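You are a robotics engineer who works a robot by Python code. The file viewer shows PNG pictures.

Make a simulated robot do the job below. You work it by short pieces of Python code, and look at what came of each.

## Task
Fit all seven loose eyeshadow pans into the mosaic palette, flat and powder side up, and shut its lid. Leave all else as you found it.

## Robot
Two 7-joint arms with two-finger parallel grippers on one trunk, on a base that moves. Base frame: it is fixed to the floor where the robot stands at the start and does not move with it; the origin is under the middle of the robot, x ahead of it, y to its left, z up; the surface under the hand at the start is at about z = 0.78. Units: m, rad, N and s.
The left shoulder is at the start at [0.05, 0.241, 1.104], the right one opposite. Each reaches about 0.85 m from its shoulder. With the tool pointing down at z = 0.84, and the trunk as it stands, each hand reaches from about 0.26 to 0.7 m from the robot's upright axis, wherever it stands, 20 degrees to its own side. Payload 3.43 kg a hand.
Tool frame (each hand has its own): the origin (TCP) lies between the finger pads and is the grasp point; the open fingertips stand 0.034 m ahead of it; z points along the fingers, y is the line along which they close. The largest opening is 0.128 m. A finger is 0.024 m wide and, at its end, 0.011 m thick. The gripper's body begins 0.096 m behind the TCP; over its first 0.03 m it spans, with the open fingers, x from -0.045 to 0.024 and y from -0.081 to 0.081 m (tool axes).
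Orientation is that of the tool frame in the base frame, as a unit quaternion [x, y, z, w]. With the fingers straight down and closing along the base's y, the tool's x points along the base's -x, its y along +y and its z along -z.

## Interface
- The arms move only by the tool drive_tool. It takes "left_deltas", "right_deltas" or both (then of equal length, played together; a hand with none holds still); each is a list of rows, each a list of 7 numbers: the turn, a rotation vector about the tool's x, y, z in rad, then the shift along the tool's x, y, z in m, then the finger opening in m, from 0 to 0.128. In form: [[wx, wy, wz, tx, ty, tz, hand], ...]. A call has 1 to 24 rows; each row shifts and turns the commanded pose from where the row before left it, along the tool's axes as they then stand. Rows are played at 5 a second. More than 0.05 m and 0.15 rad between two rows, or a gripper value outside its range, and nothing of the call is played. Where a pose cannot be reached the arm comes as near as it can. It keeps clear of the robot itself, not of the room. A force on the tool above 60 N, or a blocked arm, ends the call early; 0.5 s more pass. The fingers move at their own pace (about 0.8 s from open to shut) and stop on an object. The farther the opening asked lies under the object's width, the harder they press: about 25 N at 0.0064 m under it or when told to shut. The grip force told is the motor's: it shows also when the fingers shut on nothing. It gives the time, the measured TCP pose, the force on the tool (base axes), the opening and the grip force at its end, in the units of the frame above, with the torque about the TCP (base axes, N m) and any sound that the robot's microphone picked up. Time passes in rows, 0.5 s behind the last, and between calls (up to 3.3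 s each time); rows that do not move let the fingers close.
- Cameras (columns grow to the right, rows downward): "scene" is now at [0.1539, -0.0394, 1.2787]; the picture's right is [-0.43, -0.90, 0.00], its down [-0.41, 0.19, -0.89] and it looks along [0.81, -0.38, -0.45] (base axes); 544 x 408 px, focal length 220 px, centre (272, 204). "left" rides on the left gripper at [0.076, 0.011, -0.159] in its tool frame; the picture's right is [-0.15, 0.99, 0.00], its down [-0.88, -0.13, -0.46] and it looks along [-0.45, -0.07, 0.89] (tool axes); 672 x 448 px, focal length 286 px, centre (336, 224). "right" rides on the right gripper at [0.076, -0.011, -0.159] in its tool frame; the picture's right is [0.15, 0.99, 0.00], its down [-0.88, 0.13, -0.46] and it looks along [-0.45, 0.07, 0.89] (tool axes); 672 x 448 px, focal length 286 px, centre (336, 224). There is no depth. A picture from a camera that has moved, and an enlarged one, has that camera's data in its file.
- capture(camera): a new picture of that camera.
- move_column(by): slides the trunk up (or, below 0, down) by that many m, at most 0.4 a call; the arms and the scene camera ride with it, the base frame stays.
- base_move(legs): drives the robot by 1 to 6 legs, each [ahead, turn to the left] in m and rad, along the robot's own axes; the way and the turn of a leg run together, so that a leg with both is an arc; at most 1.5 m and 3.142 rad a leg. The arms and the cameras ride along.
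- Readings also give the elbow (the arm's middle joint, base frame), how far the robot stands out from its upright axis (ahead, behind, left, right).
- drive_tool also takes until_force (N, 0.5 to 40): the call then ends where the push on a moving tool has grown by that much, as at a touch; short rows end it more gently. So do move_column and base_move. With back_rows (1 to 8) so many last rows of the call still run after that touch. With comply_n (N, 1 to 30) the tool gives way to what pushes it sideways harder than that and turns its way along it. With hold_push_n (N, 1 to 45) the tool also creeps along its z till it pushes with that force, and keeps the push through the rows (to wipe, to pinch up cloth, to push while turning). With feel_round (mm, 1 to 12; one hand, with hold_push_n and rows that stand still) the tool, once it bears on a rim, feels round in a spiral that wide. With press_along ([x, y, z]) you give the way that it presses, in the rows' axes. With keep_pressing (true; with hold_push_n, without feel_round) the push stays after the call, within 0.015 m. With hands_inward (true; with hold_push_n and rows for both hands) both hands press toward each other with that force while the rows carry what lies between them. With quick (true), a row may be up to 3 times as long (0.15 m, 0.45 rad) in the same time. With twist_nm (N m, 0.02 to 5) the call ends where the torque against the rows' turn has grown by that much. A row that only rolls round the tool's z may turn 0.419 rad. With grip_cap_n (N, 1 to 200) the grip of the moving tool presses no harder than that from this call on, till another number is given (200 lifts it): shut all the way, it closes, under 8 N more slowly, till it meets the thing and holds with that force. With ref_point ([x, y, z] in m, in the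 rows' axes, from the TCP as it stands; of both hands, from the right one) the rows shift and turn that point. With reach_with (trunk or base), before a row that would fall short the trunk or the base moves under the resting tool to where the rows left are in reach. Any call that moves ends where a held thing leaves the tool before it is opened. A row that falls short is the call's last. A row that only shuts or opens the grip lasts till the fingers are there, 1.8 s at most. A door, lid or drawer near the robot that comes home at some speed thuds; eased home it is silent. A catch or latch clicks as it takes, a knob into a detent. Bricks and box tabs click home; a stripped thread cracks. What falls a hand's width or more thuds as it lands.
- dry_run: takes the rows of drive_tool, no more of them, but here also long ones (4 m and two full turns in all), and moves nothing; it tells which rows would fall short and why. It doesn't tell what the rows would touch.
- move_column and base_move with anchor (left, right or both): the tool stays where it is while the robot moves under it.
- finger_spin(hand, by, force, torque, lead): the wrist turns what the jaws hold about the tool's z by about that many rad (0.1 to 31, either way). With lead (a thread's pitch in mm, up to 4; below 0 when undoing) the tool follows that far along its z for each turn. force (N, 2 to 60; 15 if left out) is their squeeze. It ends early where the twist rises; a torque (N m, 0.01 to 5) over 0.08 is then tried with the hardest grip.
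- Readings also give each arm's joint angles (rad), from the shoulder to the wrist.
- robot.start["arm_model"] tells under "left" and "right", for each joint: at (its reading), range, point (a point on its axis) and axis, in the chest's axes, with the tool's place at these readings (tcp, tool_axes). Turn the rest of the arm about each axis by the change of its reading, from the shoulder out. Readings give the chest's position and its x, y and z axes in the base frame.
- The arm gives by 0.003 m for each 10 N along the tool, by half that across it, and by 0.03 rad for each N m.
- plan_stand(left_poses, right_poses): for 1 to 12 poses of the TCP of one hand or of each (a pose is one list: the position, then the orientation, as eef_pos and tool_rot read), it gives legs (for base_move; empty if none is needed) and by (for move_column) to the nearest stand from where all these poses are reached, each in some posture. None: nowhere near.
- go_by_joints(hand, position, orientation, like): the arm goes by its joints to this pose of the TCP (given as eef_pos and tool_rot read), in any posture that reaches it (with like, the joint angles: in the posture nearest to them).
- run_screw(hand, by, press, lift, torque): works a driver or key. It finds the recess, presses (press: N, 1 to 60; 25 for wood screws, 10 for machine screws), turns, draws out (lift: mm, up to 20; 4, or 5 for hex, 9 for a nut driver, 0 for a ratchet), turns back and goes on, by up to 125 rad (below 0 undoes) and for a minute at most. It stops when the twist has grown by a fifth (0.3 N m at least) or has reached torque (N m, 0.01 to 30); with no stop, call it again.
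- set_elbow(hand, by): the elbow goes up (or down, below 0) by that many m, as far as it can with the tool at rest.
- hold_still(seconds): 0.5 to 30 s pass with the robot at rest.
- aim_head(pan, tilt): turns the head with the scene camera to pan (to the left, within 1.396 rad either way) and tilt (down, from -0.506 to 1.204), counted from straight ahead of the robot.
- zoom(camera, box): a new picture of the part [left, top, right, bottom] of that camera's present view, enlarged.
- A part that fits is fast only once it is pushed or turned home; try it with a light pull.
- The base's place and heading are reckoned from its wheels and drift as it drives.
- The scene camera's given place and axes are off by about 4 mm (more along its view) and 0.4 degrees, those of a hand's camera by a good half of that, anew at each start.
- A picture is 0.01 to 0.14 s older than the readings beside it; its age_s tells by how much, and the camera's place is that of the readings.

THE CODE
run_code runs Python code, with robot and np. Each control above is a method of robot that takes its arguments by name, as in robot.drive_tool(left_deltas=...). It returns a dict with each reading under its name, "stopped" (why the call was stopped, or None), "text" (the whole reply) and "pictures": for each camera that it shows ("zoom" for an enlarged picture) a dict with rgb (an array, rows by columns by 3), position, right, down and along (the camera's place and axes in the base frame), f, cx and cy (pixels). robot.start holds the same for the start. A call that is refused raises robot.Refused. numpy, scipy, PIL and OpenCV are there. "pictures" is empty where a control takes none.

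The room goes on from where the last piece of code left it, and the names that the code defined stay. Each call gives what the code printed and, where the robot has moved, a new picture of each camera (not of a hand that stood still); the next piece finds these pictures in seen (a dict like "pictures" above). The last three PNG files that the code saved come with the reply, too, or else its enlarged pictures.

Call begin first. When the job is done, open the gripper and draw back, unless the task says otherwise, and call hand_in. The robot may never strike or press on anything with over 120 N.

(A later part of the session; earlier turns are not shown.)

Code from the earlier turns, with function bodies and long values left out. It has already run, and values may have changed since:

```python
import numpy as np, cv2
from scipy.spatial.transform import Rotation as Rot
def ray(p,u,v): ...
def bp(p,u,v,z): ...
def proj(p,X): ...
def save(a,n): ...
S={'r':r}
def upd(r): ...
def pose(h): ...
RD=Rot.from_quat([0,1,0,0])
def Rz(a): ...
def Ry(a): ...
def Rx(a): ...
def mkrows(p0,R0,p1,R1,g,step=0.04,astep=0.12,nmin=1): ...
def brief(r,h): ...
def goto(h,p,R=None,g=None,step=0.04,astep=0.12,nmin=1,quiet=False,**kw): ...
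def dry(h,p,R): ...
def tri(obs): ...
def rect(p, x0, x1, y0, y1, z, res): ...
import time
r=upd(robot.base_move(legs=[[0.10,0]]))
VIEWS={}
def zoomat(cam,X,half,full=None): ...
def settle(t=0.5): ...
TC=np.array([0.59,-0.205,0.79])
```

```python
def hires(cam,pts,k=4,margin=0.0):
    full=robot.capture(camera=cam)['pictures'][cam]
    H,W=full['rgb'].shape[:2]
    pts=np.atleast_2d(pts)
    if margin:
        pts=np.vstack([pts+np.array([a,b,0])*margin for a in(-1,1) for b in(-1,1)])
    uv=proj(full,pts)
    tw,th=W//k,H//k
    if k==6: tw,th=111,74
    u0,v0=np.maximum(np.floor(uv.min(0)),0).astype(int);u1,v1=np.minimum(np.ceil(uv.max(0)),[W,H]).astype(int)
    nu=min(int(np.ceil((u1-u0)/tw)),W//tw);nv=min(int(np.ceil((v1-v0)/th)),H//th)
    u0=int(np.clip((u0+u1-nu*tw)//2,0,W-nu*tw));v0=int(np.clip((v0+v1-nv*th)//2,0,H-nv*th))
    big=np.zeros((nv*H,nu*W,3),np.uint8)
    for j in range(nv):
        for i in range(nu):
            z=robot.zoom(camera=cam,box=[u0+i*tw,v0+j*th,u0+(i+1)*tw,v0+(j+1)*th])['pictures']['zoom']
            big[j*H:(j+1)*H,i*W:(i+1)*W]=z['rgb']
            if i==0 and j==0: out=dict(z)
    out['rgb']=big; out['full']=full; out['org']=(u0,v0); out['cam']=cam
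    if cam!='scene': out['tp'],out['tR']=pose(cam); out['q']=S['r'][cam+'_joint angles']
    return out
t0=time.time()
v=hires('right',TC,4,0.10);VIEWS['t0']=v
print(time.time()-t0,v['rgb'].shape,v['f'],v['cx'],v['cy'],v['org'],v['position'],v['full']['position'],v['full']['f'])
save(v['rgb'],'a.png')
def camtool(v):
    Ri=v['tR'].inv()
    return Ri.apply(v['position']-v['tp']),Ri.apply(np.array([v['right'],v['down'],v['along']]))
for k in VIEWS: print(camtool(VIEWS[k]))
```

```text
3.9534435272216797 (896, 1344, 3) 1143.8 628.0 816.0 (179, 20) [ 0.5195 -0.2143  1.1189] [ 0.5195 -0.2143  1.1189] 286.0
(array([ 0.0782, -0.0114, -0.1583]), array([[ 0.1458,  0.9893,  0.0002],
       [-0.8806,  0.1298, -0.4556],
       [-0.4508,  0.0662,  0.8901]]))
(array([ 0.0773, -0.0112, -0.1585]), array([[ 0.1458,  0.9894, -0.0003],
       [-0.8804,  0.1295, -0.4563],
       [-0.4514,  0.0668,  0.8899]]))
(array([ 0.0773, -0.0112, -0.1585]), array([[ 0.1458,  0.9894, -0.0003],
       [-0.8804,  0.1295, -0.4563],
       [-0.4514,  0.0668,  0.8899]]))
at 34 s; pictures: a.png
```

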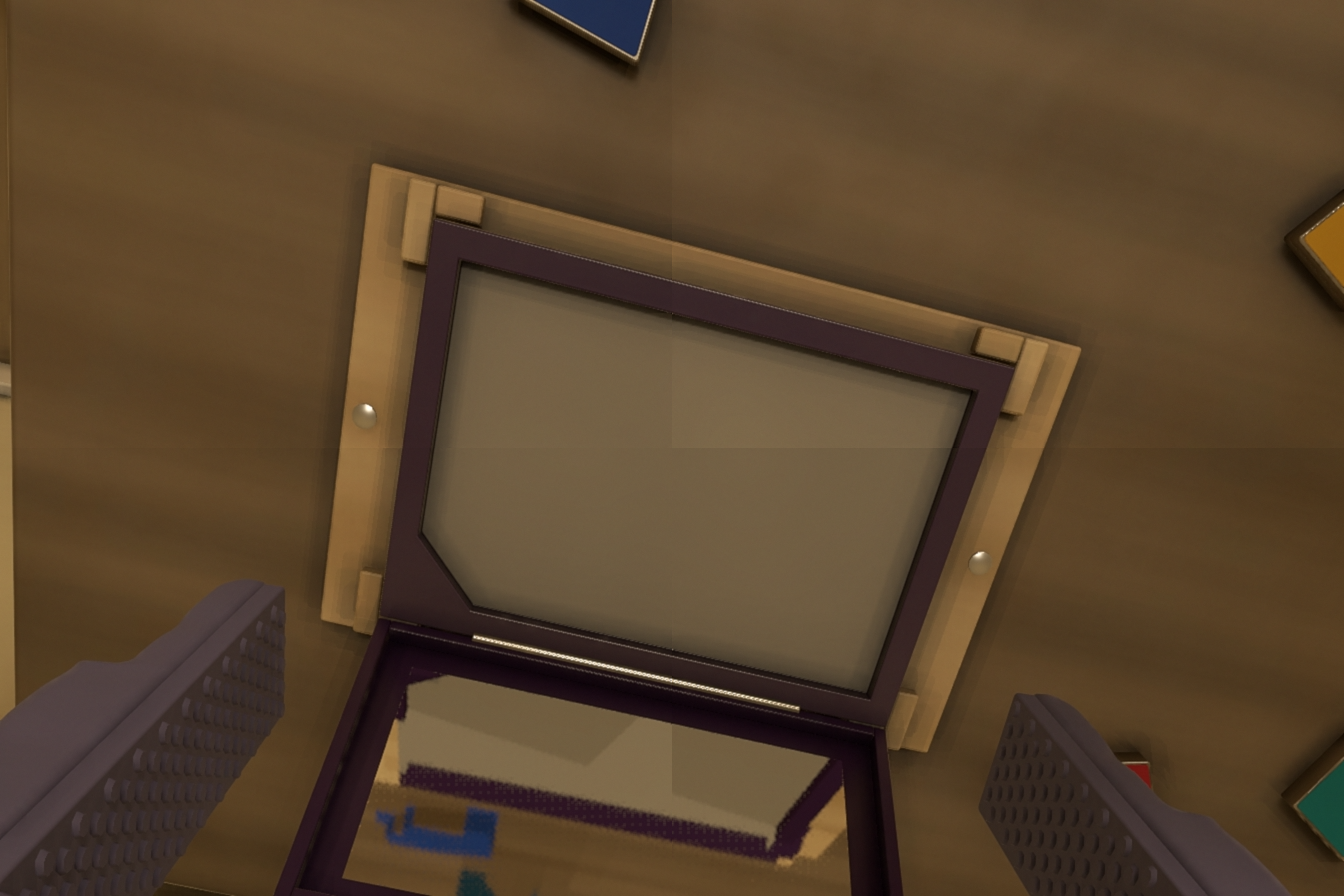

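```python
P0=robot.start['pictures']
print('blue top',tri([(P0['right'],487,62),(P0['left'],18,65),(P0['scene'],301,320)]))
print('pump top',tri([(P0['left'],384,186),(P0['scene'],131,314)]))
print('pink top',tri([(P0['left'],471,64),(P0['scene'],61,401)]))
CR=np.array([0.696,-0.206,0.79])
def view(name,p,yaw,pts,k=4,margin=0.1,h='right',pitch=None):
    R=Rz(yaw)*RD
    if pitch is not None: R=R*Ry(pitch)
    goto(h,p,R,quiet=True);settle()
    brief(S['r'],h)
    VIEWS[name]=hires(h,pts,k,margin);return VIEWS[name]
view('t90',[0.61,-0.235,0.97],-90,TC+[0.02,0,0],4,0.11)
view('t135',[0.60,-0.22,0.98],-135,TC+[0.02,0,0],4,0.11)
view('t180',[0.605,-0.205,0.97],-180,TC+[0.02,0,0],4,0.11)
save(VIEWS['t90']['rgb'],'a.png');save(VIEWS['t180']['rgb'],'b.png')
```

```text
blue top (array([ 0.3805, -0.2036,  0.8925]), [1.947777804930753, 3.7177752197697504, 1.5738805573507466])
pump top (array([0.532 , 0.0892, 0.8919]), [1.5314049669888186, 0.9930672656555296])
pink top (array([0.4365, 0.1798, 0.8644]), [1.0713951683477134, 0.8340160555363928])
right t 37.9 pos [ 0.6102 -0.2343  0.9699] rot [ 0.706  0.708 -0.001  0.   ] F [0.6, -0.7, -0.3] w 0.1279 gf 0.1 stop None
right t 40.2 pos [ 0.5987 -0.221   0.9795] rot [0.924 0.383 0.    0.002] F [1.0, 1.0, 1.3] w 0.1279 gf 0.1 stop None
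right t 42.5 pos [ 0.6066 -0.2053  0.971 ] rot [ 1.     0.    -0.002 -0.002] F [0.0, -1.1, 0.5] w 0.1279 gf 0.1 stop None
at 42 s; pictures: scene, right, a.png, b.png
```

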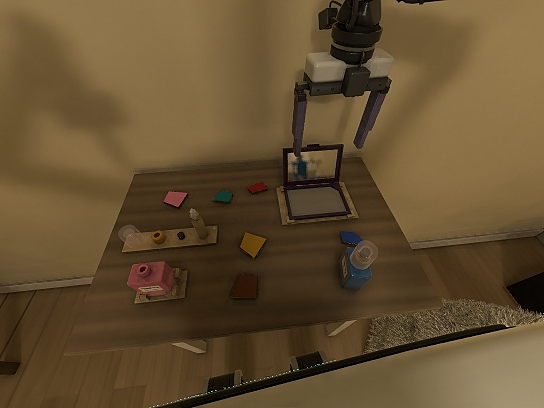

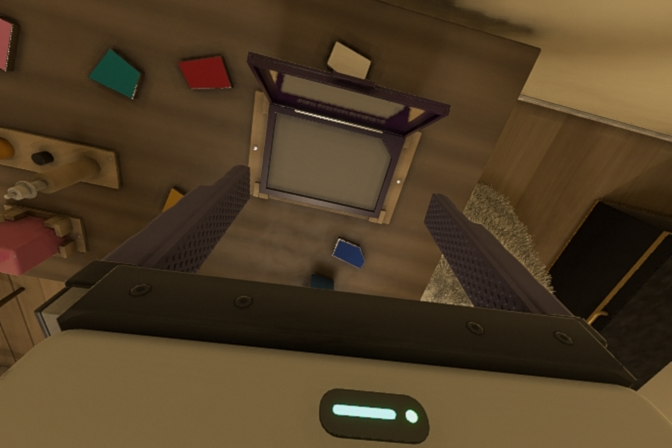

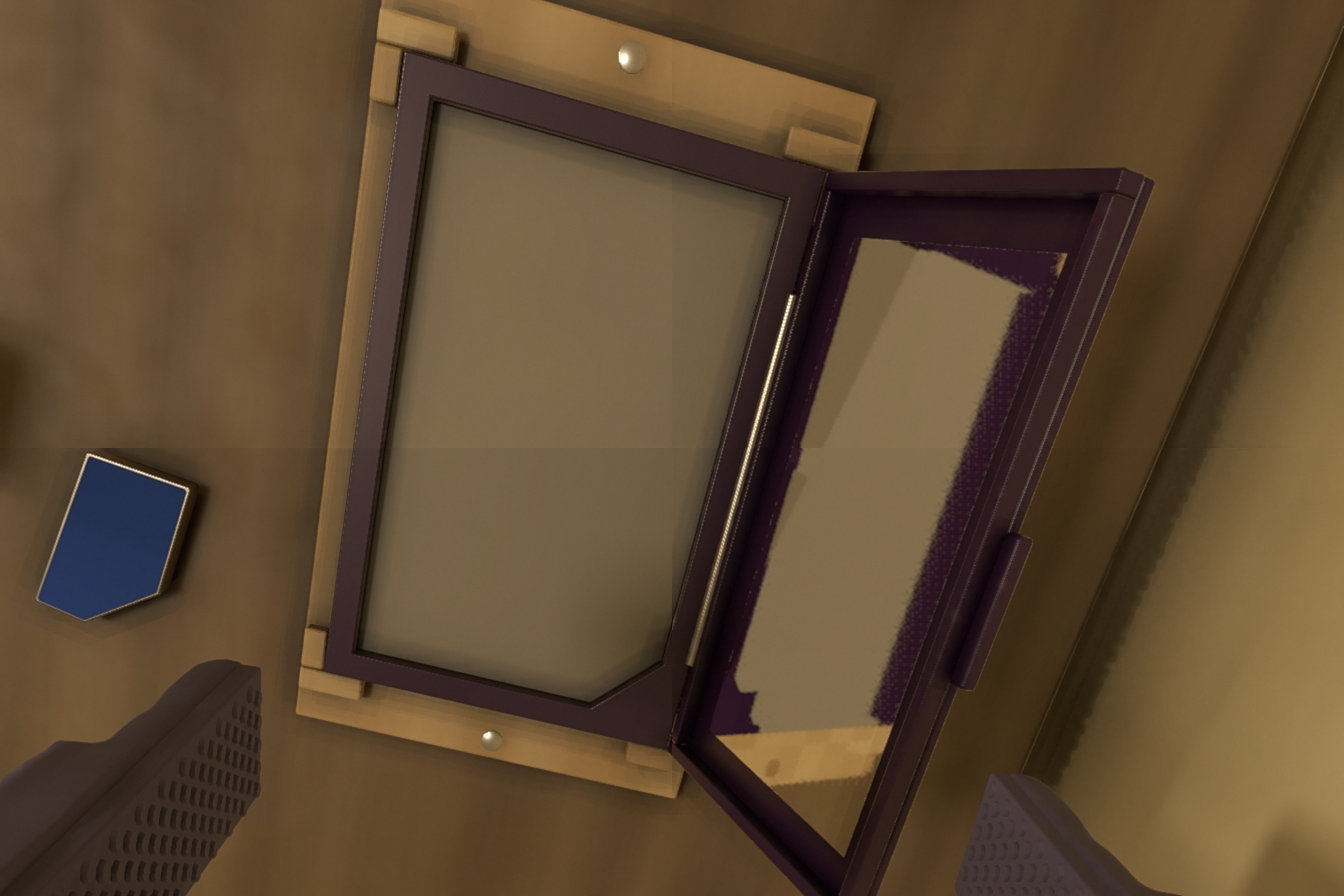

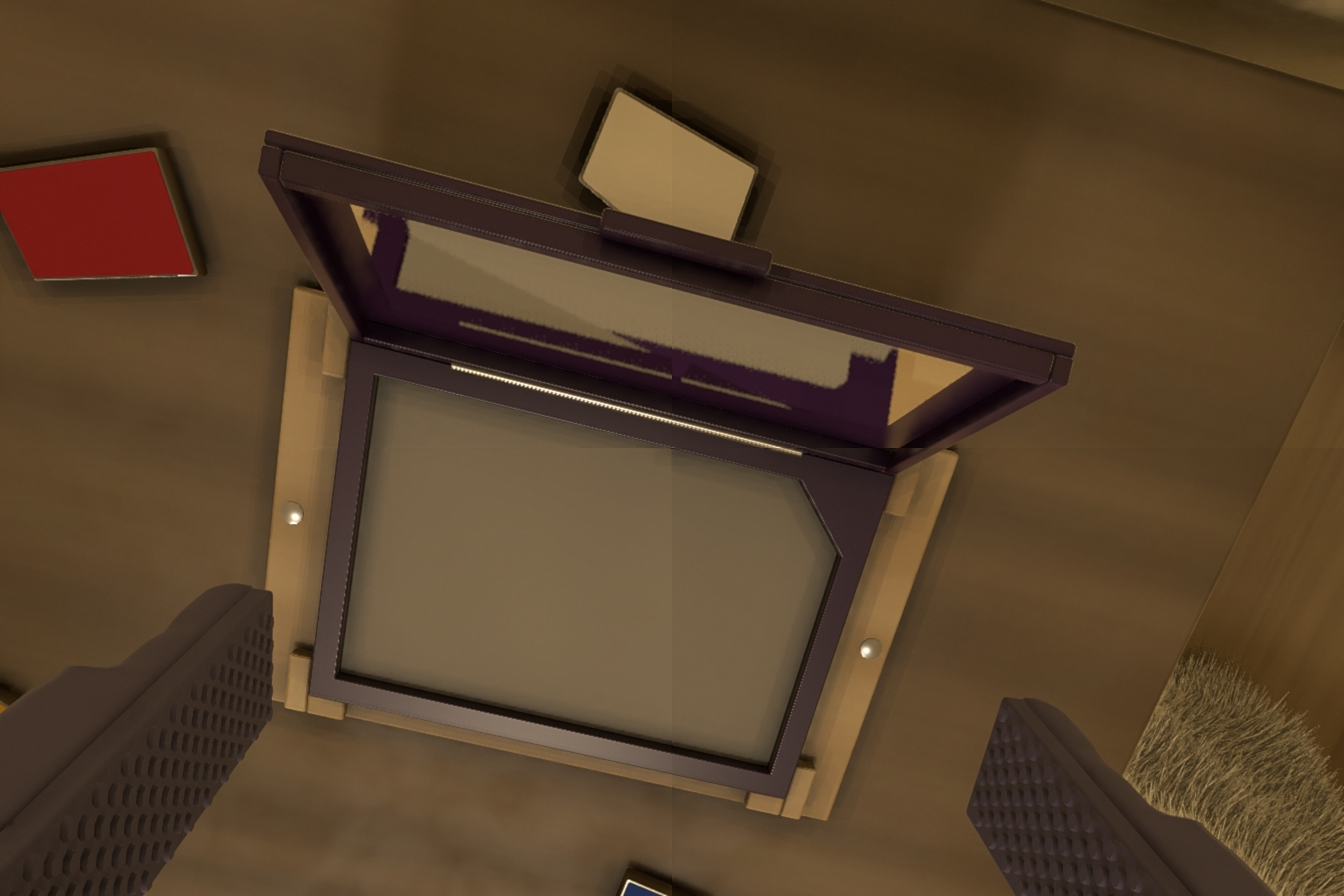

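```python
PP=dict(pink=[0.672,0.167,0.788],teal=[0.654,0.04,0.788],red=[0.667,-0.057,0.788],yellow=[0.497,-0.02,0.788],brown=[0.40,0.01,0.788],blue=[0.465,-0.238,0.788],cream=[0.696,-0.206,0.788])
print(dry('right',[0.63,0.0,0.955],Rz(-180)*RD))
view('rt180',[0.63,0.0,0.955],-180,[PP['red'],PP['pink'],PP['teal']],4,0.04)
view('yb180',[0.46,-0.02,0.955],-180,[PP['yellow'],PP['brown']],4,0.04)
view('yb90',[0.45,-0.04,0.955],-90,[PP['yellow'],PP['brown']],4,0.04)
save(VIEWS['rt180']['rgb'],'a.png');save(VIEWS['yb180']['rgb'],'b.png');save(VIEWS['yb90']['rgb'],'c.png')
```

```text
every row is in reach
right t 44.6 pos [0.6287 0.001  0.9514] rot [ 1.     0.     0.001 -0.001] F [0.2, 0.4, 1.2] w 0.1279 gf 0.0 stop None
right t 46.5 pos [ 0.4635 -0.019   0.9548] rot [1.    0.    0.001 0.002] F [0.1, 0.3, -0.2] w 0.1279 gf 0.0 stop None
right t 50.3 pos [ 0.4462 -0.041   0.956 ] rot [ 0.707  0.708  0.001 -0.001] F [0.8, 1.0, -0.2] w 0.1279 gf 0.0 stop None
at 50 s; pictures: scene, right, a.png, b.png, c.png
```

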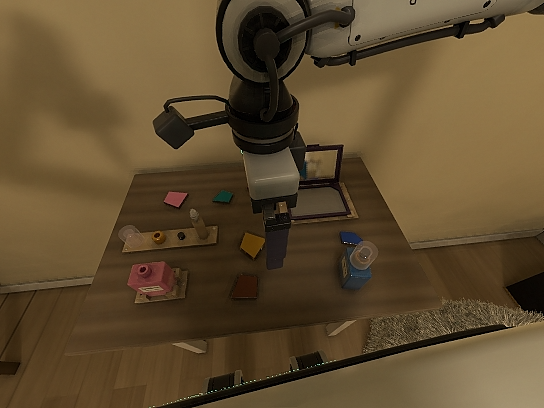

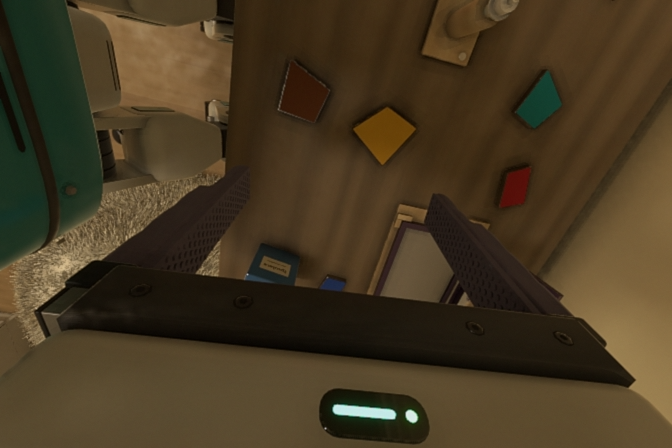

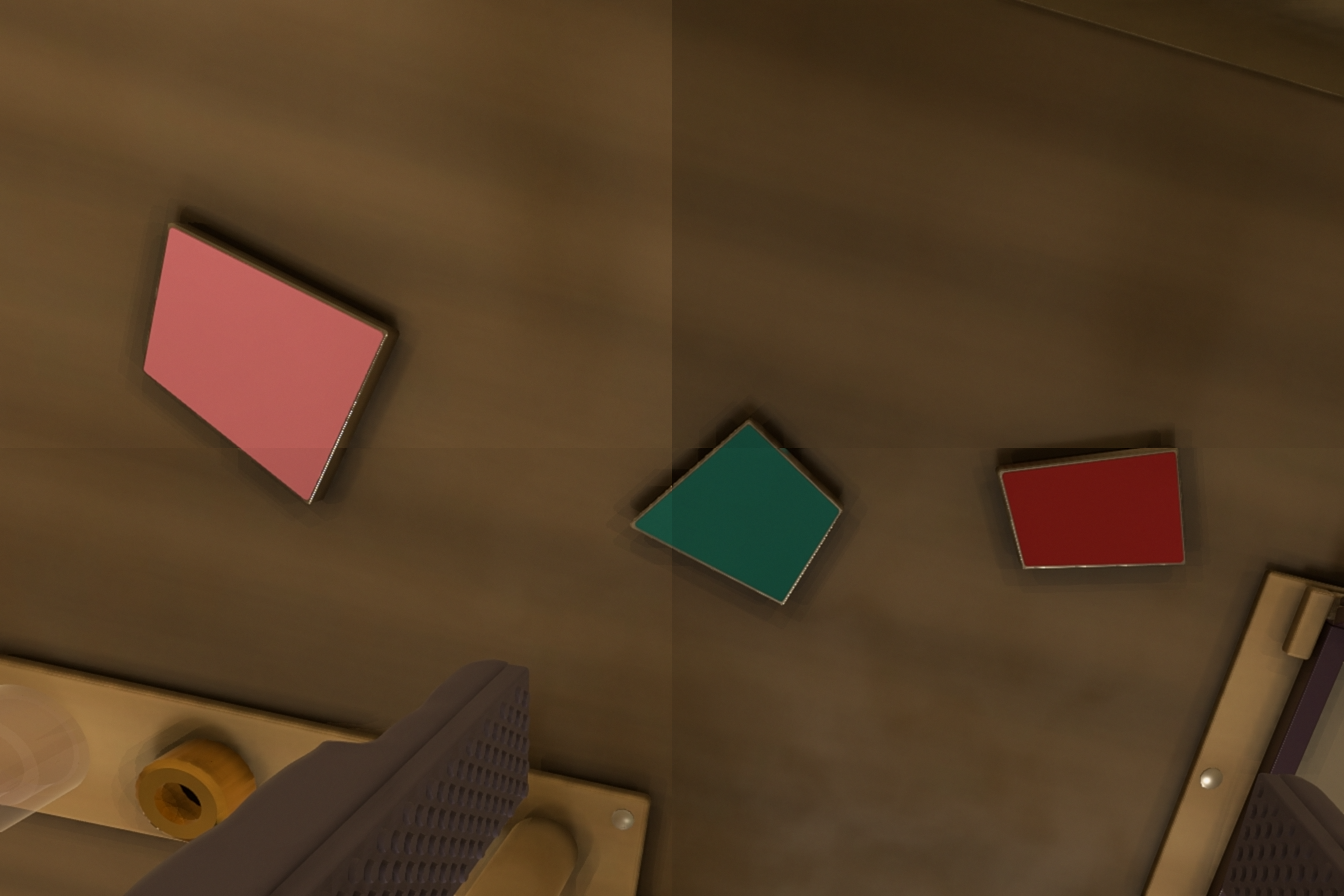

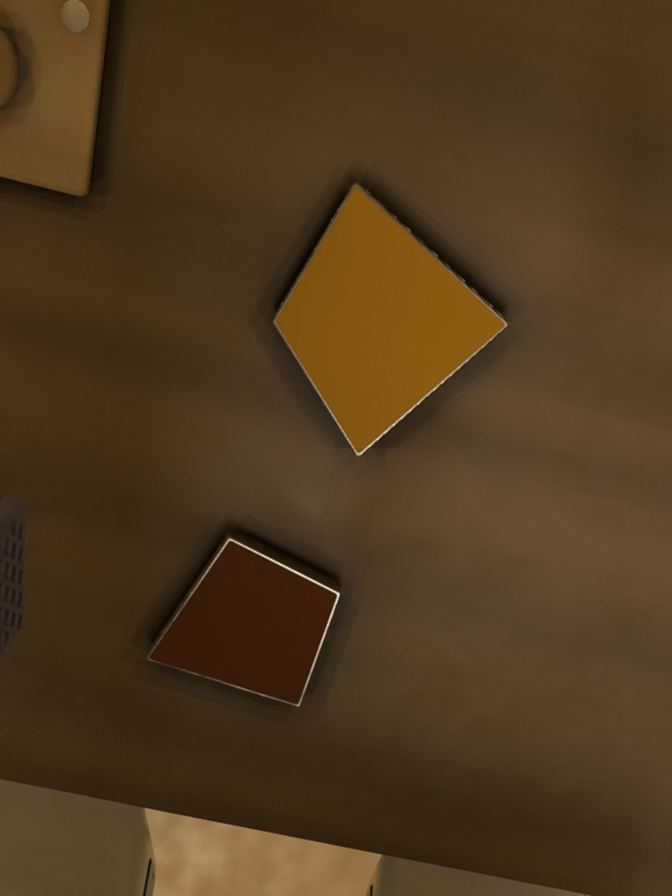

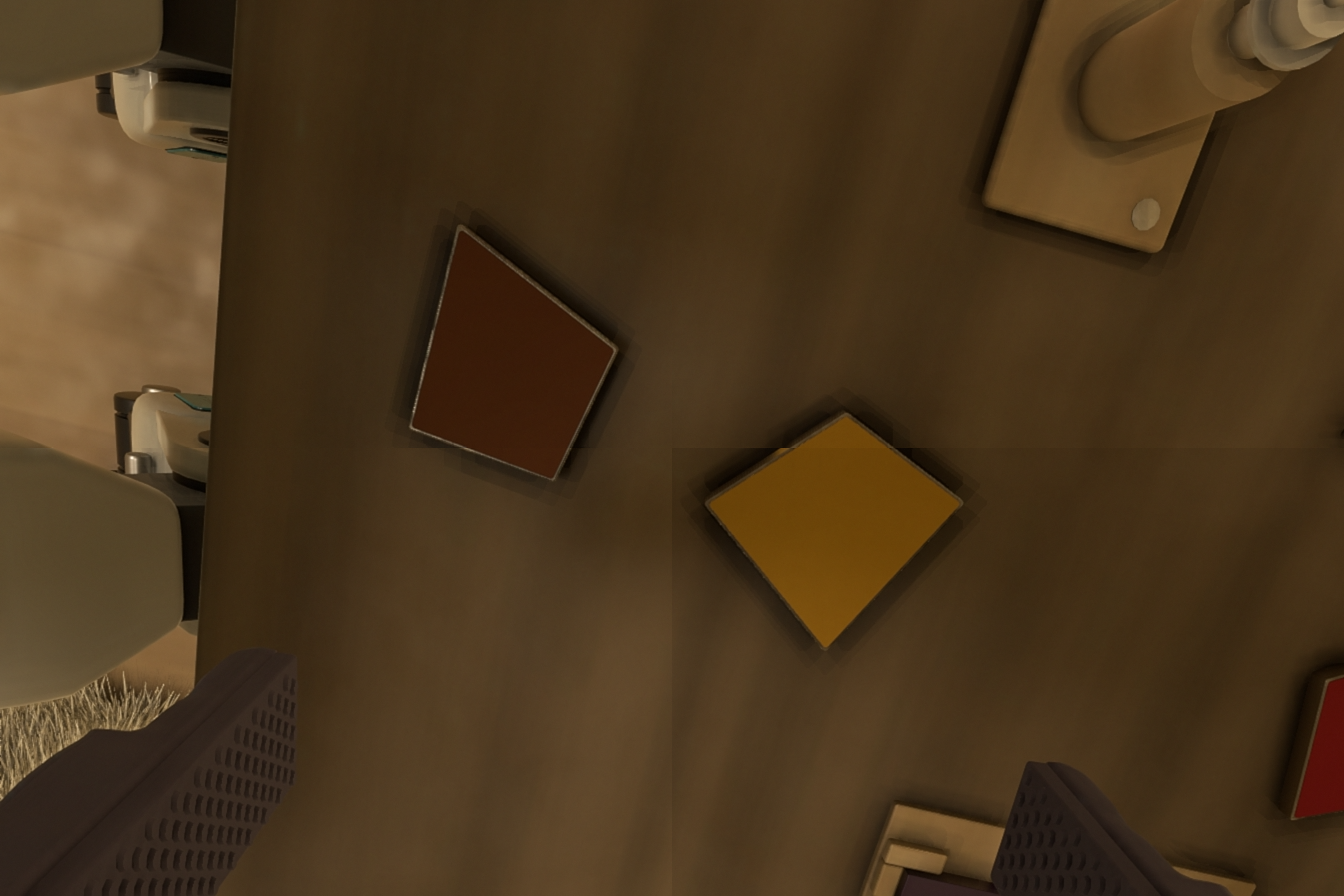

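```python
print(VIEWS['yb90']['org'],VIEWS['rt180']['org'],VIEWS['t0']['org'],VIEWS['t90']['org'],VIEWS['t180']['org'],VIEWS['t135']['org'])
u0,v0=VIEWS['yb90']['org']
for j in range(2):
    for i in range(2):
        z=robot.zoom(camera='right',box=[int(u0+i*168),int(v0+j*112),int(u0+(i+1)*168),int(v0+(j+1)*112)])['pictures']['zoom']
        print(z['f'],z['cx']+i*672,z['cy']+j*448,z['position'],z['along'],z['right'],z.get('age_s'))
v=VIEWS['yb90'];print(v['f'],v['cx'],v['cy'],v['position'],v['along'],v['full']['position'])
v2=hires('right',[PP['yellow'],PP['brown']],4,0.04)
save(np.hstack([v['rgb'][350:550,650:1000],v2['rgb'][350:550,650:1000]]),'a.png')
```

```text
(176, 3) (118, 0) (179, 20) (185, 0) (182, 19) (161, 0)
1143.8 640.0 884.0 [0.4351 0.035  1.1158] [ 0.0659 -0.4465 -0.8924] [ 0.9892  0.1464 -0.0003] 0.027
1143.8 640.0 884.0 [0.4351 0.035  1.1158] [ 0.0659 -0.4465 -0.8924] [ 0.9892  0.1464 -0.0003] 0.027
1143.8 640.0 884.0 [0.4351 0.035  1.1158] [ 0.0659 -0.4465 -0.8924] [ 0.9892  0.1464 -0.0003] 0.027
1143.8 640.0 884.0 [0.4351 0.035  1.1158] [ 0.0659 -0.4465 -0.8924] [ 0.9892  0.1464 -0.0003] 0.027
1143.8 640.0 884.0 [0.4351 0.035  1.1158] [ 0.0659 -0.4465 -0.8924] [0.4351 0.035  1.1158]
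at 50 s; pictures: a.png
```

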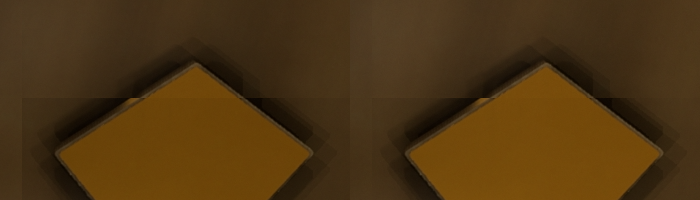

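```python
view('yb0',[0.49,-0.02,0.955],-10,[PP['yellow'],PP['brown']],4,0.04)
view('rt0',[0.665,0.0,0.94],-10,[PP['red'],PP['teal']],4,0.04)
VIEWS['p0']=hires('right',[PP['pink']],4,0.04)
goto('right',[0.58,-0.1,0.96],Rz(-10)*RD,quiet=True)
view('b0',[0.53,-0.235,0.955],-10,[PP['blue'],TC],4,0.08)
save(VIEWS['rt0']['rgb'],'a.png');save(VIEWS['yb0']['rgb'],'b.png');save(VIEWS['b0']['rgb'],'c.png')
```

```text
right t 53.7 pos [ 0.4916 -0.0207  0.9557] rot [0.088 0.996 0.001 0.   ] F [-0.2, -0.2, -0.1] w 0.1279 gf 0.1 stop None
right t 55.7 pos [ 0.6627 -0.0012  0.9412] rot [0.089 0.996 0.001 0.   ] F [1.6, 0.2, 0.4] w 0.1279 gf 0.1 stop None
right t 58.7 pos [ 0.5308 -0.2361  0.9527] rot [ 0.089  0.996 -0.002  0.   ] F [1.1, 0.3, -0.1] w 0.1279 gf 0.2 stop None
at 59 s; pictures: scene, right, a.png, b.png, c.png
```

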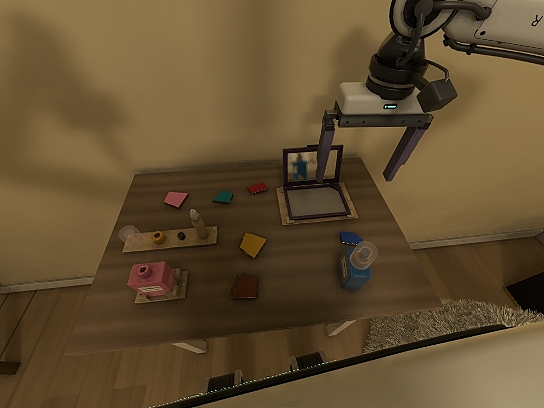

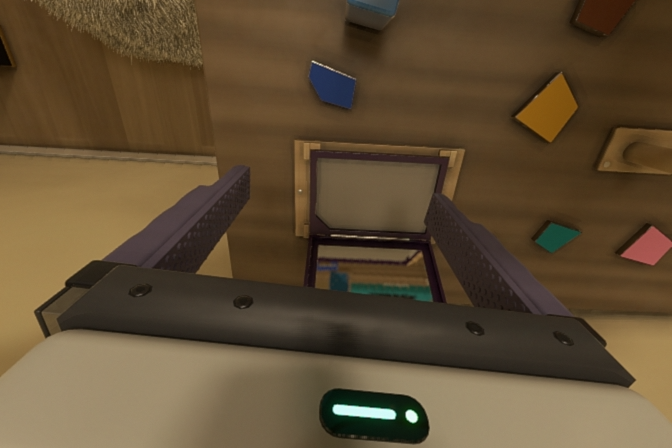

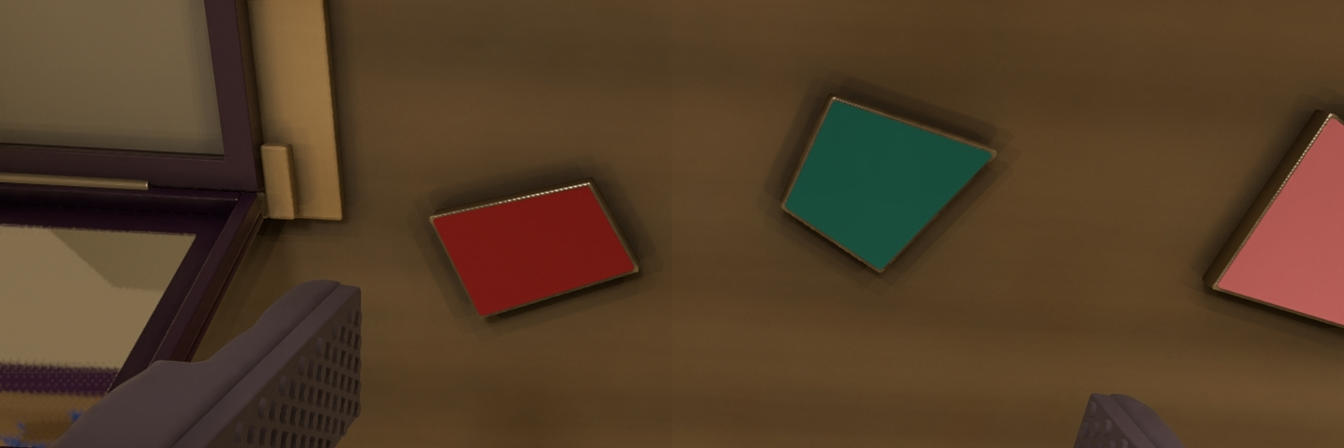

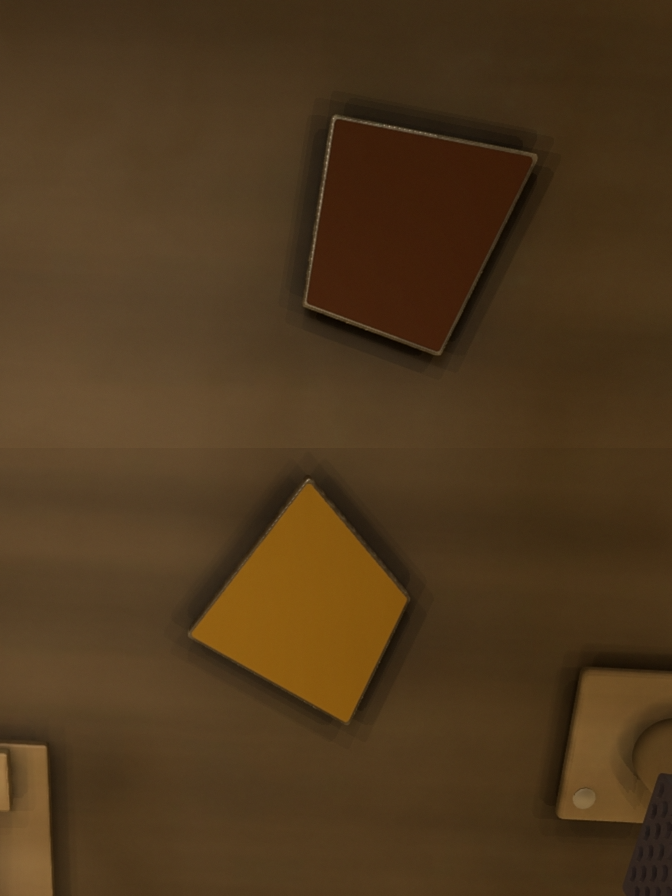

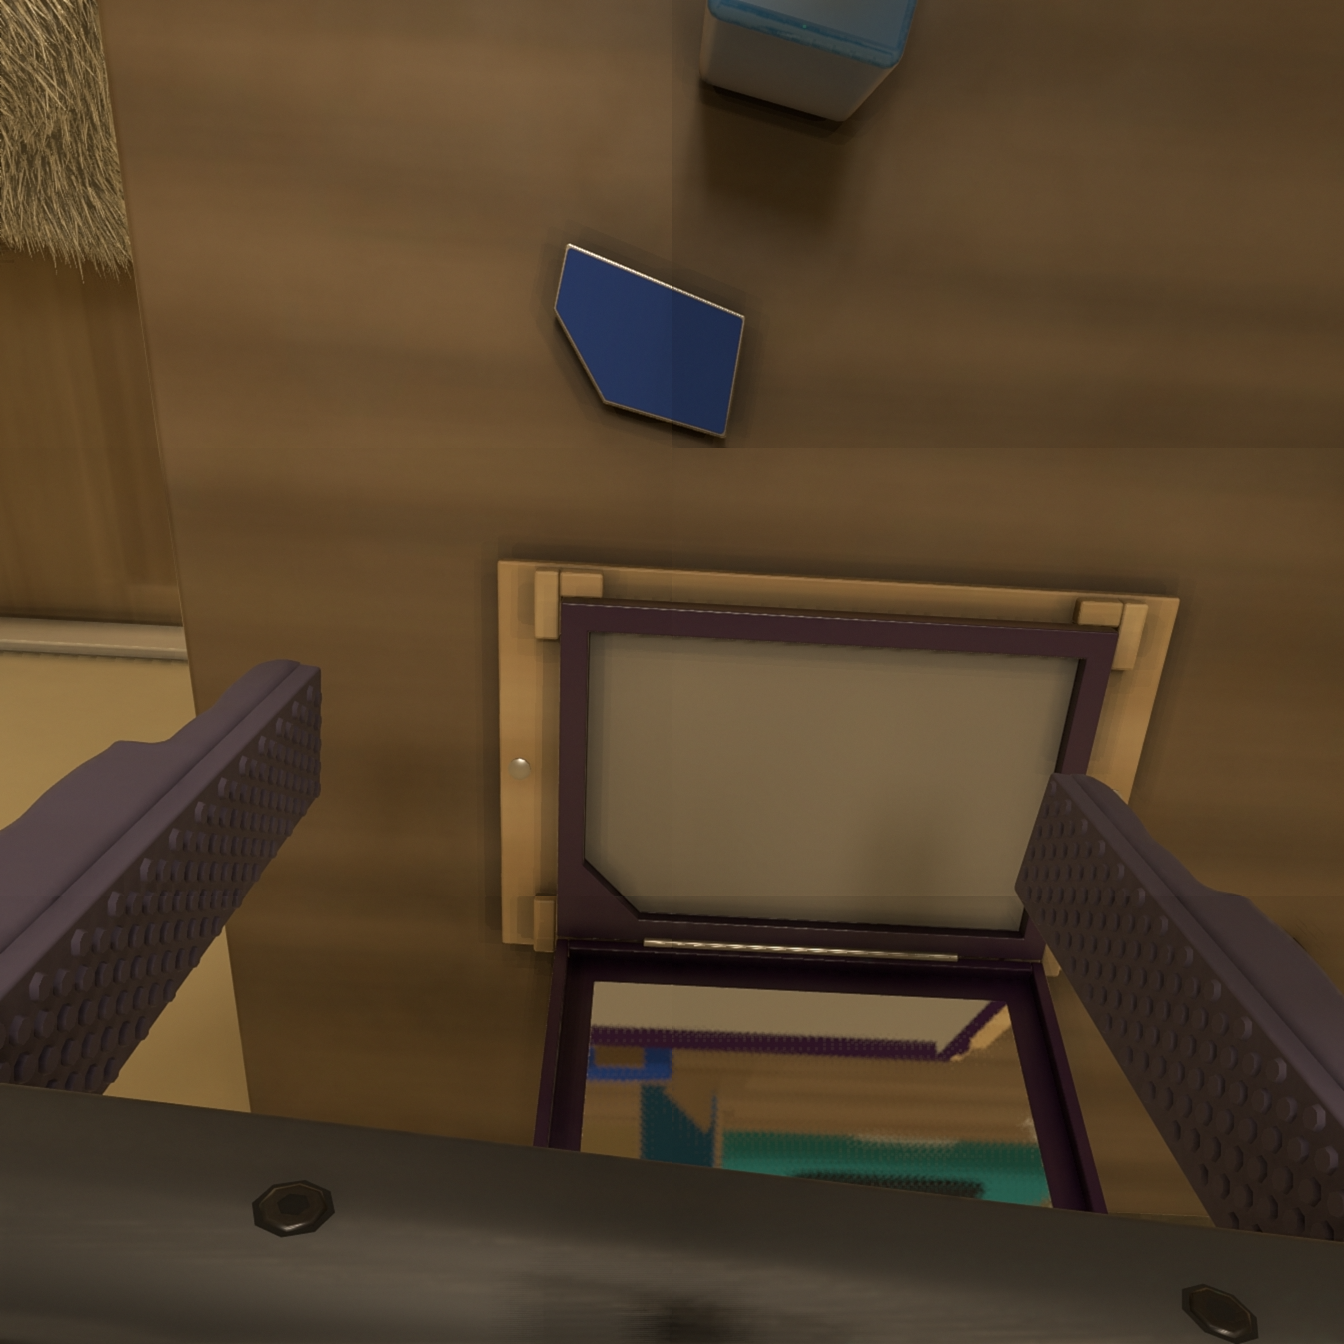

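```python
from scipy.optimize import least_squares
OBS={
't0':dict(NR=(459,260),NL=(975,390),FL=(870,698),C1=(470,610),C2=(419,533),NRo=(436,221),NLo=(1013,370),BNR=(373,163),BNL=(1081,348),BFL=(928,752),BFR=(321,620),SR=(364,415),SL=(979,562),blue1=(637,61)),
't90':dict(NL=(431,96),FL=(788,198),C1=(665,664),C2=(593,708),NR=(355,653),NLo=(405,53),NRo=(324,670),BFL=(877,99),BNR=(296,713),BFR=(677,798),SL=(632,57),SR=(491,740),blue0=(87,453),blue1=(190,488),blue2=(159,595),blue3=(85,621),blue4=(36,599)),
't180':dict(FL=(375,375),C1=(803,479),C2=(843,554),NR=(771,775),NL=(335,678),NLo=(309,695),NRo=(786,799),BFL=(294,287),BFR=(958,453),BNR=(828,820),SL=(293,513),SR=(870,649),red1=(158,147),red2=(197,275),red3=(35,280)),
'b0':dict(NR=(589,631),NL=(1083,658),C1=(638,919),C2=(582,865),FL=(1025,936),BNR=(498,560),BNL=(1179,598),BFR=(503,942),SR=(519,768),blue4=(568,244),blue0=(744,317),blue1=(724,437),blue2=(604,402),blue3=(555,308)),
'rt180':dict(pink1=(388,333),pink2=(311,504),teal0=(750,419),teal1=(842,510),teal2=(783,604),teal3=(631,525),red0=(999,470),red1=(1177,448),red2=(1185,563),red3=(1023,569),SL=(1211,778),BFL=(1269,572),SC=(622,819)),
'rt0':dict(red2=(429,217),red3=(592,182),red0=(639,270),red1=(481,318),teal2=(833,96),teal3=(997,153),teal0=(881,273),teal1=(781,207),pink2=(1331,113),pink1=(1213,288),FL=(224,156),BFL=(342,220)),
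'yb180':dict(yellow0=(356,183),yellow1=(508,324),yellow2=(359,456),yellow3=(274,322),brown0=(229,538),brown1=(340,594),brown2=(300,706),brown3=(148,658),SC=(75,16)),
'yb90':dict(brown3=(460,224),brown0=(618,348),brown1=(554,480),brown2=(410,429),yellow3=(845,411),yellow0=(964,502),yellow1=(826,651),yellow2=(705,503),SC=(1146,214),BNL=(895,803)),
'yb0':dict(brown2=(333,115),brown3=(538,155),brown0=(441,355),brown1=(304,305),yellow2=(309,477),yellow3=(410,599),yellow0=(347,725),yellow1=(188,635),SC=(584,798),BNL=(47,745)),
}
def camRt(v): return np.array([v['right'],v['down'],v['along']]).T,np.array(v['position'])
def corr(v,m,d=None):
    Rm,t=camRt(v); Rm=Rot.from_matrix(Rm).as_matrix()
    t=t+Rm@m[3:6]; Rm=Rm@Rot.from_rotvec(m[:3]).as_matrix()
    if d is not None:
        t=t+d[3:6]; Rm=Rot.from_rotvec(d[:3]).as_matrix()@Rm
    o=dict(v);o.update(position=t,right=Rm[:,0],down=Rm[:,1],along=Rm[:,2]);return o
def BA(OBS,sp=0.0003,sr=0.001):
    vs=list(OBS);names=sorted({n for o in OBS.values() for n in o})
    X0=np.array([tri([(VIEWS[k],*OBS[k][n]) for k in vs if n in OBS[k]])[0] for n in names])
    def f(x):
        m=x[:6];D=x[6:6+6*len(vs)].reshape(-1,6);X=x[6+6*len(vs):].reshape(-1,3)
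        res=[]
        for k,d in zip(vs,D):
            c=corr(VIEWS[k],m,d);idx=[names.index(n) for n in OBS[k]]
            res.append((proj(c,X[idx])-np.array(list(OBS[k].values()))).ravel())
        return np.concatenate(res+[(D[:,:3]/sr).ravel(),(D[:,3:]/sp).ravel(),m[:3]/0.005,m[3:]/0.003])
    s=least_squares(f,np.concatenate([np.zeros(6+6*len(vs)),X0.ravel()]),x_scale=0.001,loss='soft_l1')
    x=s.x;n=sum(len(o) for o in OBS.values())*2
    print('rms',np.sqrt(np.mean(s.fun[:n]**2)),'mount',np.degrees(x[:3]),x[3:6]*1000)
    D=dict(zip(vs,x[6:6+6*len(vs)].reshape(-1,6)))
    for k in vs: print(k,np.degrees(D[k][:3]).round(2),(D[k][3:]*1000).round(2),'camtool',(camtool(VIEWS[k])[0]*1000).round(1))
    return x[:6],D,dict(zip(names,x[6+6*len(vs):].reshape(-1,3)))
M,D,PT=BA(OBS)
for n in PT: print(n,PT[n])
```

```text
rms 0.6615129352858896 mount [-0.0934  0.1148 -0.2353] [-4.646   1.3049  0.7272]
t0 [-0.03 -0.07  0.02] [ 0.22 -0.16  0.28] camtool [  77.3  -11.2 -158.5]
t90 [ 0.02  0.01 -0.05] [-0.08  0.05 -0.47] camtool [  76.4  -11.3 -160.4]
t180 [0.01 0.09 0.02] [-1.11  0.01 -0.07] camtool [  78.7  -11.4 -159.1]
b0 [-0.01 -0.   -0.  ] [-0.06 -0.1   0.38] camtool [  75.5  -10.4 -159.1]
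rt180 [ 0.19 -0.02 -0.02] [0.11 0.42 0.01] camtool [  75.6  -10.2 -159.8]
rt0 [0.   0.02 0.01] [-0.06 -0.   -0.16] camtool [  76.7  -10.3 -159.6]
yb180 [-0.05 -0.02 -0.02] [ 0.13 -0.2   0.03] camtool [  75.5  -12.1 -160.6]
yb90 [-0.03 -0.11  0.03] [ 0.36 -0.11  0.14] camtool [  76.5  -11.  -159.6]
yb0 [0.05 0.04 0.02] [-0.17  0.27 -0.17] camtool [  76.3  -10.5 -160.3]
BFL [ 0.6549 -0.1034  0.7852]
BFR [ 0.64   -0.2961  0.7837]
BNL [ 0.5324 -0.0937  0.7841]
BNR [ 0.5168 -0.2861  0.7846]
C1 [ 0.6273 -0.2509  0.7929]
C2 [ 0.6079 -0.2675  0.7927]
FL [ 0.6364 -0.1283  0.7939]
NL [ 0.5463 -0.1213  0.7938]
NLo [ 0.5398 -0.1136  0.7954]
NR [ 0.5353 -0.2612  0.7947]
NRo [ 0.5273 -0.2676  0.7953]
SC [0.5529 0.0712 0.7872]
SL [ 0.5931 -0.1046  0.7855]
SR [ 0.5783 -0.2853  0.7855]
blue0 [ 0.4579 -0.2177  0.7894]
blue1 [ 0.4859 -0.2228  0.7888]
blue2 [ 0.4768 -0.2542  0.7892]
blue3 [ 0.4547 -0.2655  0.789 ]
blue4 [ 0.4408 -0.2612  0.789 ]
brown0 [0.4275 0.0214 0.7892]
brown1 [ 0.415  -0.0135  0.789 ]
brown2 [ 0.3752 -0.0063  0.788 ]
brown3 [0.3845 0.0431 0.7876]
pink1 [0.6788 0.1359 0.7907]
pink2 [0.6334 0.1585 0.7896]
red0 [ 0.6701 -0.0228  0.7887]
red1 [ 0.6828 -0.0683  0.7877]
red2 [ 0.6542 -0.0784  0.789 ]
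red3 [ 0.646  -0.0345  0.7882]
teal0 [0.6726 0.044  0.7892]
teal1 [0.6538 0.0167 0.7893]
teal2 [0.6261 0.0297 0.7883]
teal3 [0.6412 0.073  0.7897]
yellow0 [ 0.5268 -0.0021  0.7888]
yellow1 [ 0.4987 -0.0482  0.7887]
yellow2 [ 0.4567 -0.0131  0.7875]
yellow3 [0.4896 0.0154 0.788 ]
at 59 s; pictures: none, as the robot has not moved
```

```python
v=corr(VIEWS['t0'],M)
tips=np.array([[sx*0.012,sy*0.064,0.034] for sy in(-1,1) for sx in (1,-1)])
CAMT=dict(right=(np.array([0.076,-0.011,-0.159]),np.array([[ 0.1458,  0.9893,  0.0],[-0.8805,  0.1297, -0.456],[-0.451,  0.0665,  0.890]])))
vt=dict(VIEWS['t0']);vt.update(position=CAMT['right'][0]+[0.0003,0,-0.0004],right=CAMT['right'][1][0],down=CAMT['right'][1][1],along=CAMT['right'][1][2])
print(proj(vt,tips),proj(corr(vt,M),tips),'seen (285,590) (284,707) (1016,694) (980,805)')
ZP=0.7887
def desc(n,P):
    P=np.array(P)*1000;e=np.roll(P,-1,0)-P;L=np.linalg.norm(e,axis=1);a=np.degrees(np.arctan2(e[:,1],e[:,0]))
    ang=180-np.abs((a-np.roll(a,1)+180)%360-180)
    A=0.5*np.sum(P[:,0]*np.roll(P[:,1],-1)-P[:,1]*np.roll(P[:,0],-1))
    print(n,'area',round(A),' '.join('<%d: %.1f> %.1f'%(i,ang[i],L[i]) for i in range(len(P))))
POLY={}
for n,k in dict(blue=5,brown=4,red=4,teal=4,yellow=4).items():
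    POLY[n]=np.array([np.mean([bp(corr(VIEWS[vn],M,D[vn]),*OBS[vn][n+str(i)],ZP) for vn in OBS if n+str(i) in OBS[vn]],0)[:2] for i in range(k)])
c=corr(VIEWS['rt180'],M,D['rt180'])
POLY['pink']=np.array([bp(c,*uv,ZP)[:2] for uv in [(170,223),(388,333),(311,504),(143,371)]])
c=corr(VIEWS['t180'],M,D['t180'])
POLY['cream']=np.array([bp(c,*uv,ZP)[:2] for uv in [(580,180),(619,86),(758,167),(733,241),(608,208)]])
TRAY=np.array([PT[n][:2] for n in ['NL','FL','C1','C2','NR']])
desc('tray',TRAY)
for n in POLY: desc(n,POLY[n])
print(POLY['cream'])
save(np.hstack([VIEWS['t135']['rgb']]),'a.png')
```

```text
[[270.2291 593.4441]
 [269.606  720.9708]
 [987.7256 694.7639]
 [951.3276 812.2315]] [[ 294.2398  581.6585]
 [ 291.8134  710.1907]
 [1012.8933  686.9309]
 [ 974.5143  804.9586]] seen (285,590) (284,707) (1016,694) (980,805)
tray area -12603 <0: 90.1> 90.4 <1: 90.2> 122.9 <2: 134.8> 25.6 <3: 134.5> 72.9 <4: 90.4> 140.4
blue area -1315 <0: 101.3> 28.6 <1: 83.7> 32.9 <2: 133.4> 24.7 <3: 135.9> 14.6 <4: 85.7> 46.7
brown area -1890 <0: 97.1> 37.2 <1: 99.2> 40.3 <2: 89.6> 50.1 <3: 74.1> 47.8
red area -1290 <0: 79.5> 47.2 <1: 94.2> 30.3 <2: 80.8> 44.7 <3: 105.5> 26.8
teal area -1404 <0: 98.4> 33.2 <1: 99.3> 30.6 <2: 96.0> 46.0 <3: 66.3> 42.9
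yellow area -2275 <0: 83.7> 54.0 <1: 81.5> 54.7 <2: 80.7> 43.4 <3: 114.1> 41.1
pink area -2202 <0: 89.8> 54.2 <1: 81.6> 50.4 <2: 82.5> 48.5 <3: 106.1> 36.6
cream area -927 <0: 105.4> 23.0 <1: 89.9> 40.2 <2: 97.9> 18.0 <3: 95.2> 34.1 <4: 151.6> 9.7
[[ 0.6919 -0.1773]
 [ 0.7139 -0.1842]
 [ 0.7018 -0.2225]
 [ 0.684  -0.2195]
 [ 0.6867 -0.1855]]
at 59 s; pictures: a.png
```

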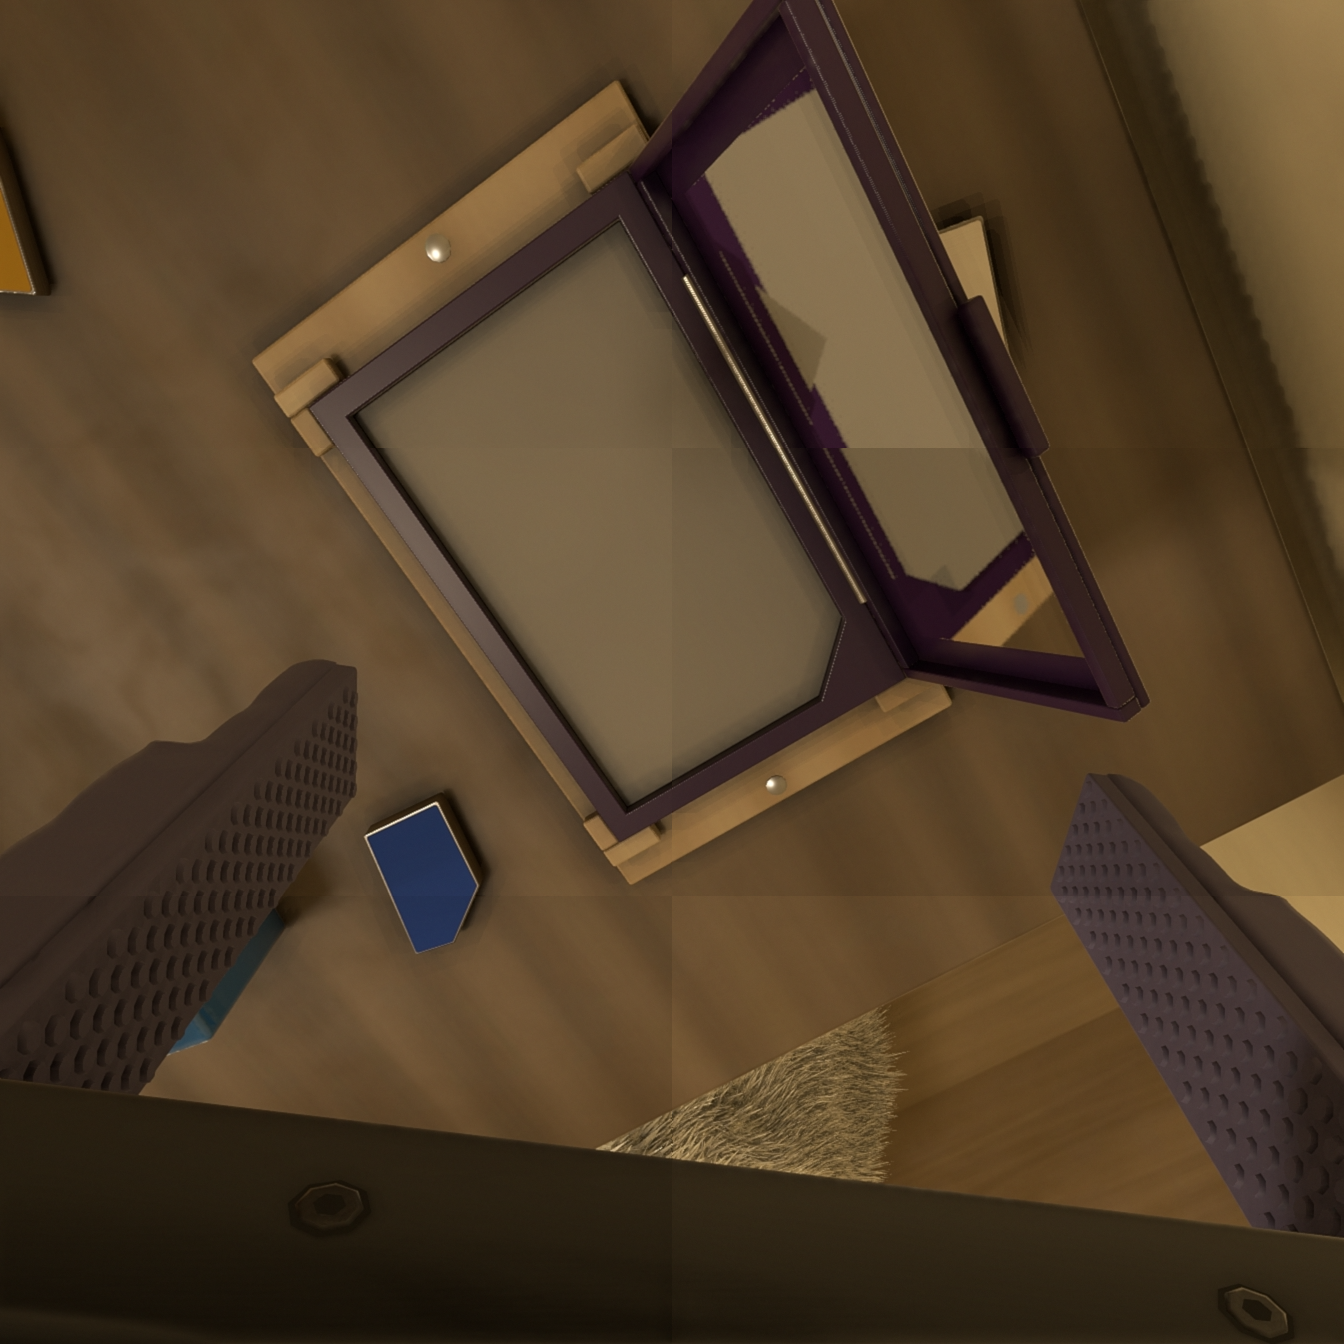

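```python
def CV(k): return corr(VIEWS[k],M,D.get(k))
print('lid back L',tri([(CV('t180'),266,130),(CV('t90'),1153,180)]))
print('lid back R',tri([(CV('t180'),1075,345),(CV('t135'),1150,706)]))
print('lid front L',tri([(CV('t180'),259,175),(CV('t90'),1121,168)]))
print('lid front R',tri([(CV('t180'),1067,385),(CV('t135'),1127,720)]))
print('tab L',tri([(CV('t180'),606,208),(CV('t90'),1033,540),(CV('t135'),981,296)]))
print('tab R',tri([(CV('t180'),773,252),(CV('t90'),975,690),(CV('t135'),1049,450)]))
print('hinge L',tri([(CV('t180'),452,367),(CV('t90'),792,295),(CV('t135'),686,277),(CV('t0'),800,709)]))
print('hinge R',tri([(CV('t180'),802,453),(CV('t90'),690,665),(CV('t135'),864,602),(CV('t0'),473,637)]))
print('table back',bp(CV('t180'),1000,0,0.78),bp(CV('t180'),1344,90,0.78),bp(CV('t90'),1344,35,0.78),bp(CV('t90'),1025,770,0.78))
f=corr(VIEWS['t180']['full'],M)
print('baseboard',bp(f,520,104,0),bp(f,672,151,0))
f=corr(VIEWS['b0'],M)
print('baseboard',bp(f,0,617,0),bp(f,183,626,0))
c=CV('t180')
a=VIEWS['t180']['rgb'][60:280,540:800]
save(cv2.resize(a,None,fx=4,fy=4,interpolation=cv2.INTER_CUBIC),'a.png')
a=np.hstack([VIEWS['t180']['rgb'][620:720,290:400],VIEWS['t180']['rgb'][720:820,710:820],VIEWS['b0']['rgb'][850:950,570:680]])
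save(cv2.resize(np.clip(a*2.0,0,255).astype(np.uint8),None,fx=4,fy=4,interpolation=cv2.INTER_CUBIC),'b.png')
```

```text
lid back L (array([ 0.6883, -0.1244,  0.8901]), [1.426968548142091, 1.6269979638135839])
lid back R (array([ 0.6754, -0.2785,  0.8966]), [6.8751346456386555, 6.0217972314626715])
lid front L (array([ 0.681 , -0.124 ,  0.8928]), [1.324527116688779, 1.5423425484499371])
lid front R (array([ 0.6691, -0.2774,  0.8999]), [2.6557876006660686, 2.332650979291022])
tab L (array([ 0.685 , -0.1872,  0.8963]), [4.0969089274201735, 1.5957665227593651, 4.96016109619592])
tab R (array([ 0.6824, -0.2184,  0.8972]), [4.910776429938591, 1.8711281237641395, 6.1790191292429855])
hinge L (array([ 0.6423, -0.1497,  0.7968]), [1.3877174723637338, 1.6233919318237344, 4.9258699475642445, 1.8362132101712467])
hinge R (array([ 0.6345, -0.2492,  0.7962]), [2.3982061904035046, 0.8128399374615912, 3.9759630706530396, 1.3105938981913454])
table back [ 0.7471 -0.2757  0.78  ] [ 0.7421 -0.3691  0.78  ] [ 0.7667 -0.0719  0.78  ] [ 0.7508 -0.2707  0.78  ]
baseboard [ 0.6964 -0.8606  0.    ] [ 0.626  -1.5206  0.    ]
baseboard [ 0.7039 -0.8922  0.    ] [ 0.7172 -0.7161  0.    ]
at 59 s; pictures: a.png, b.png
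```

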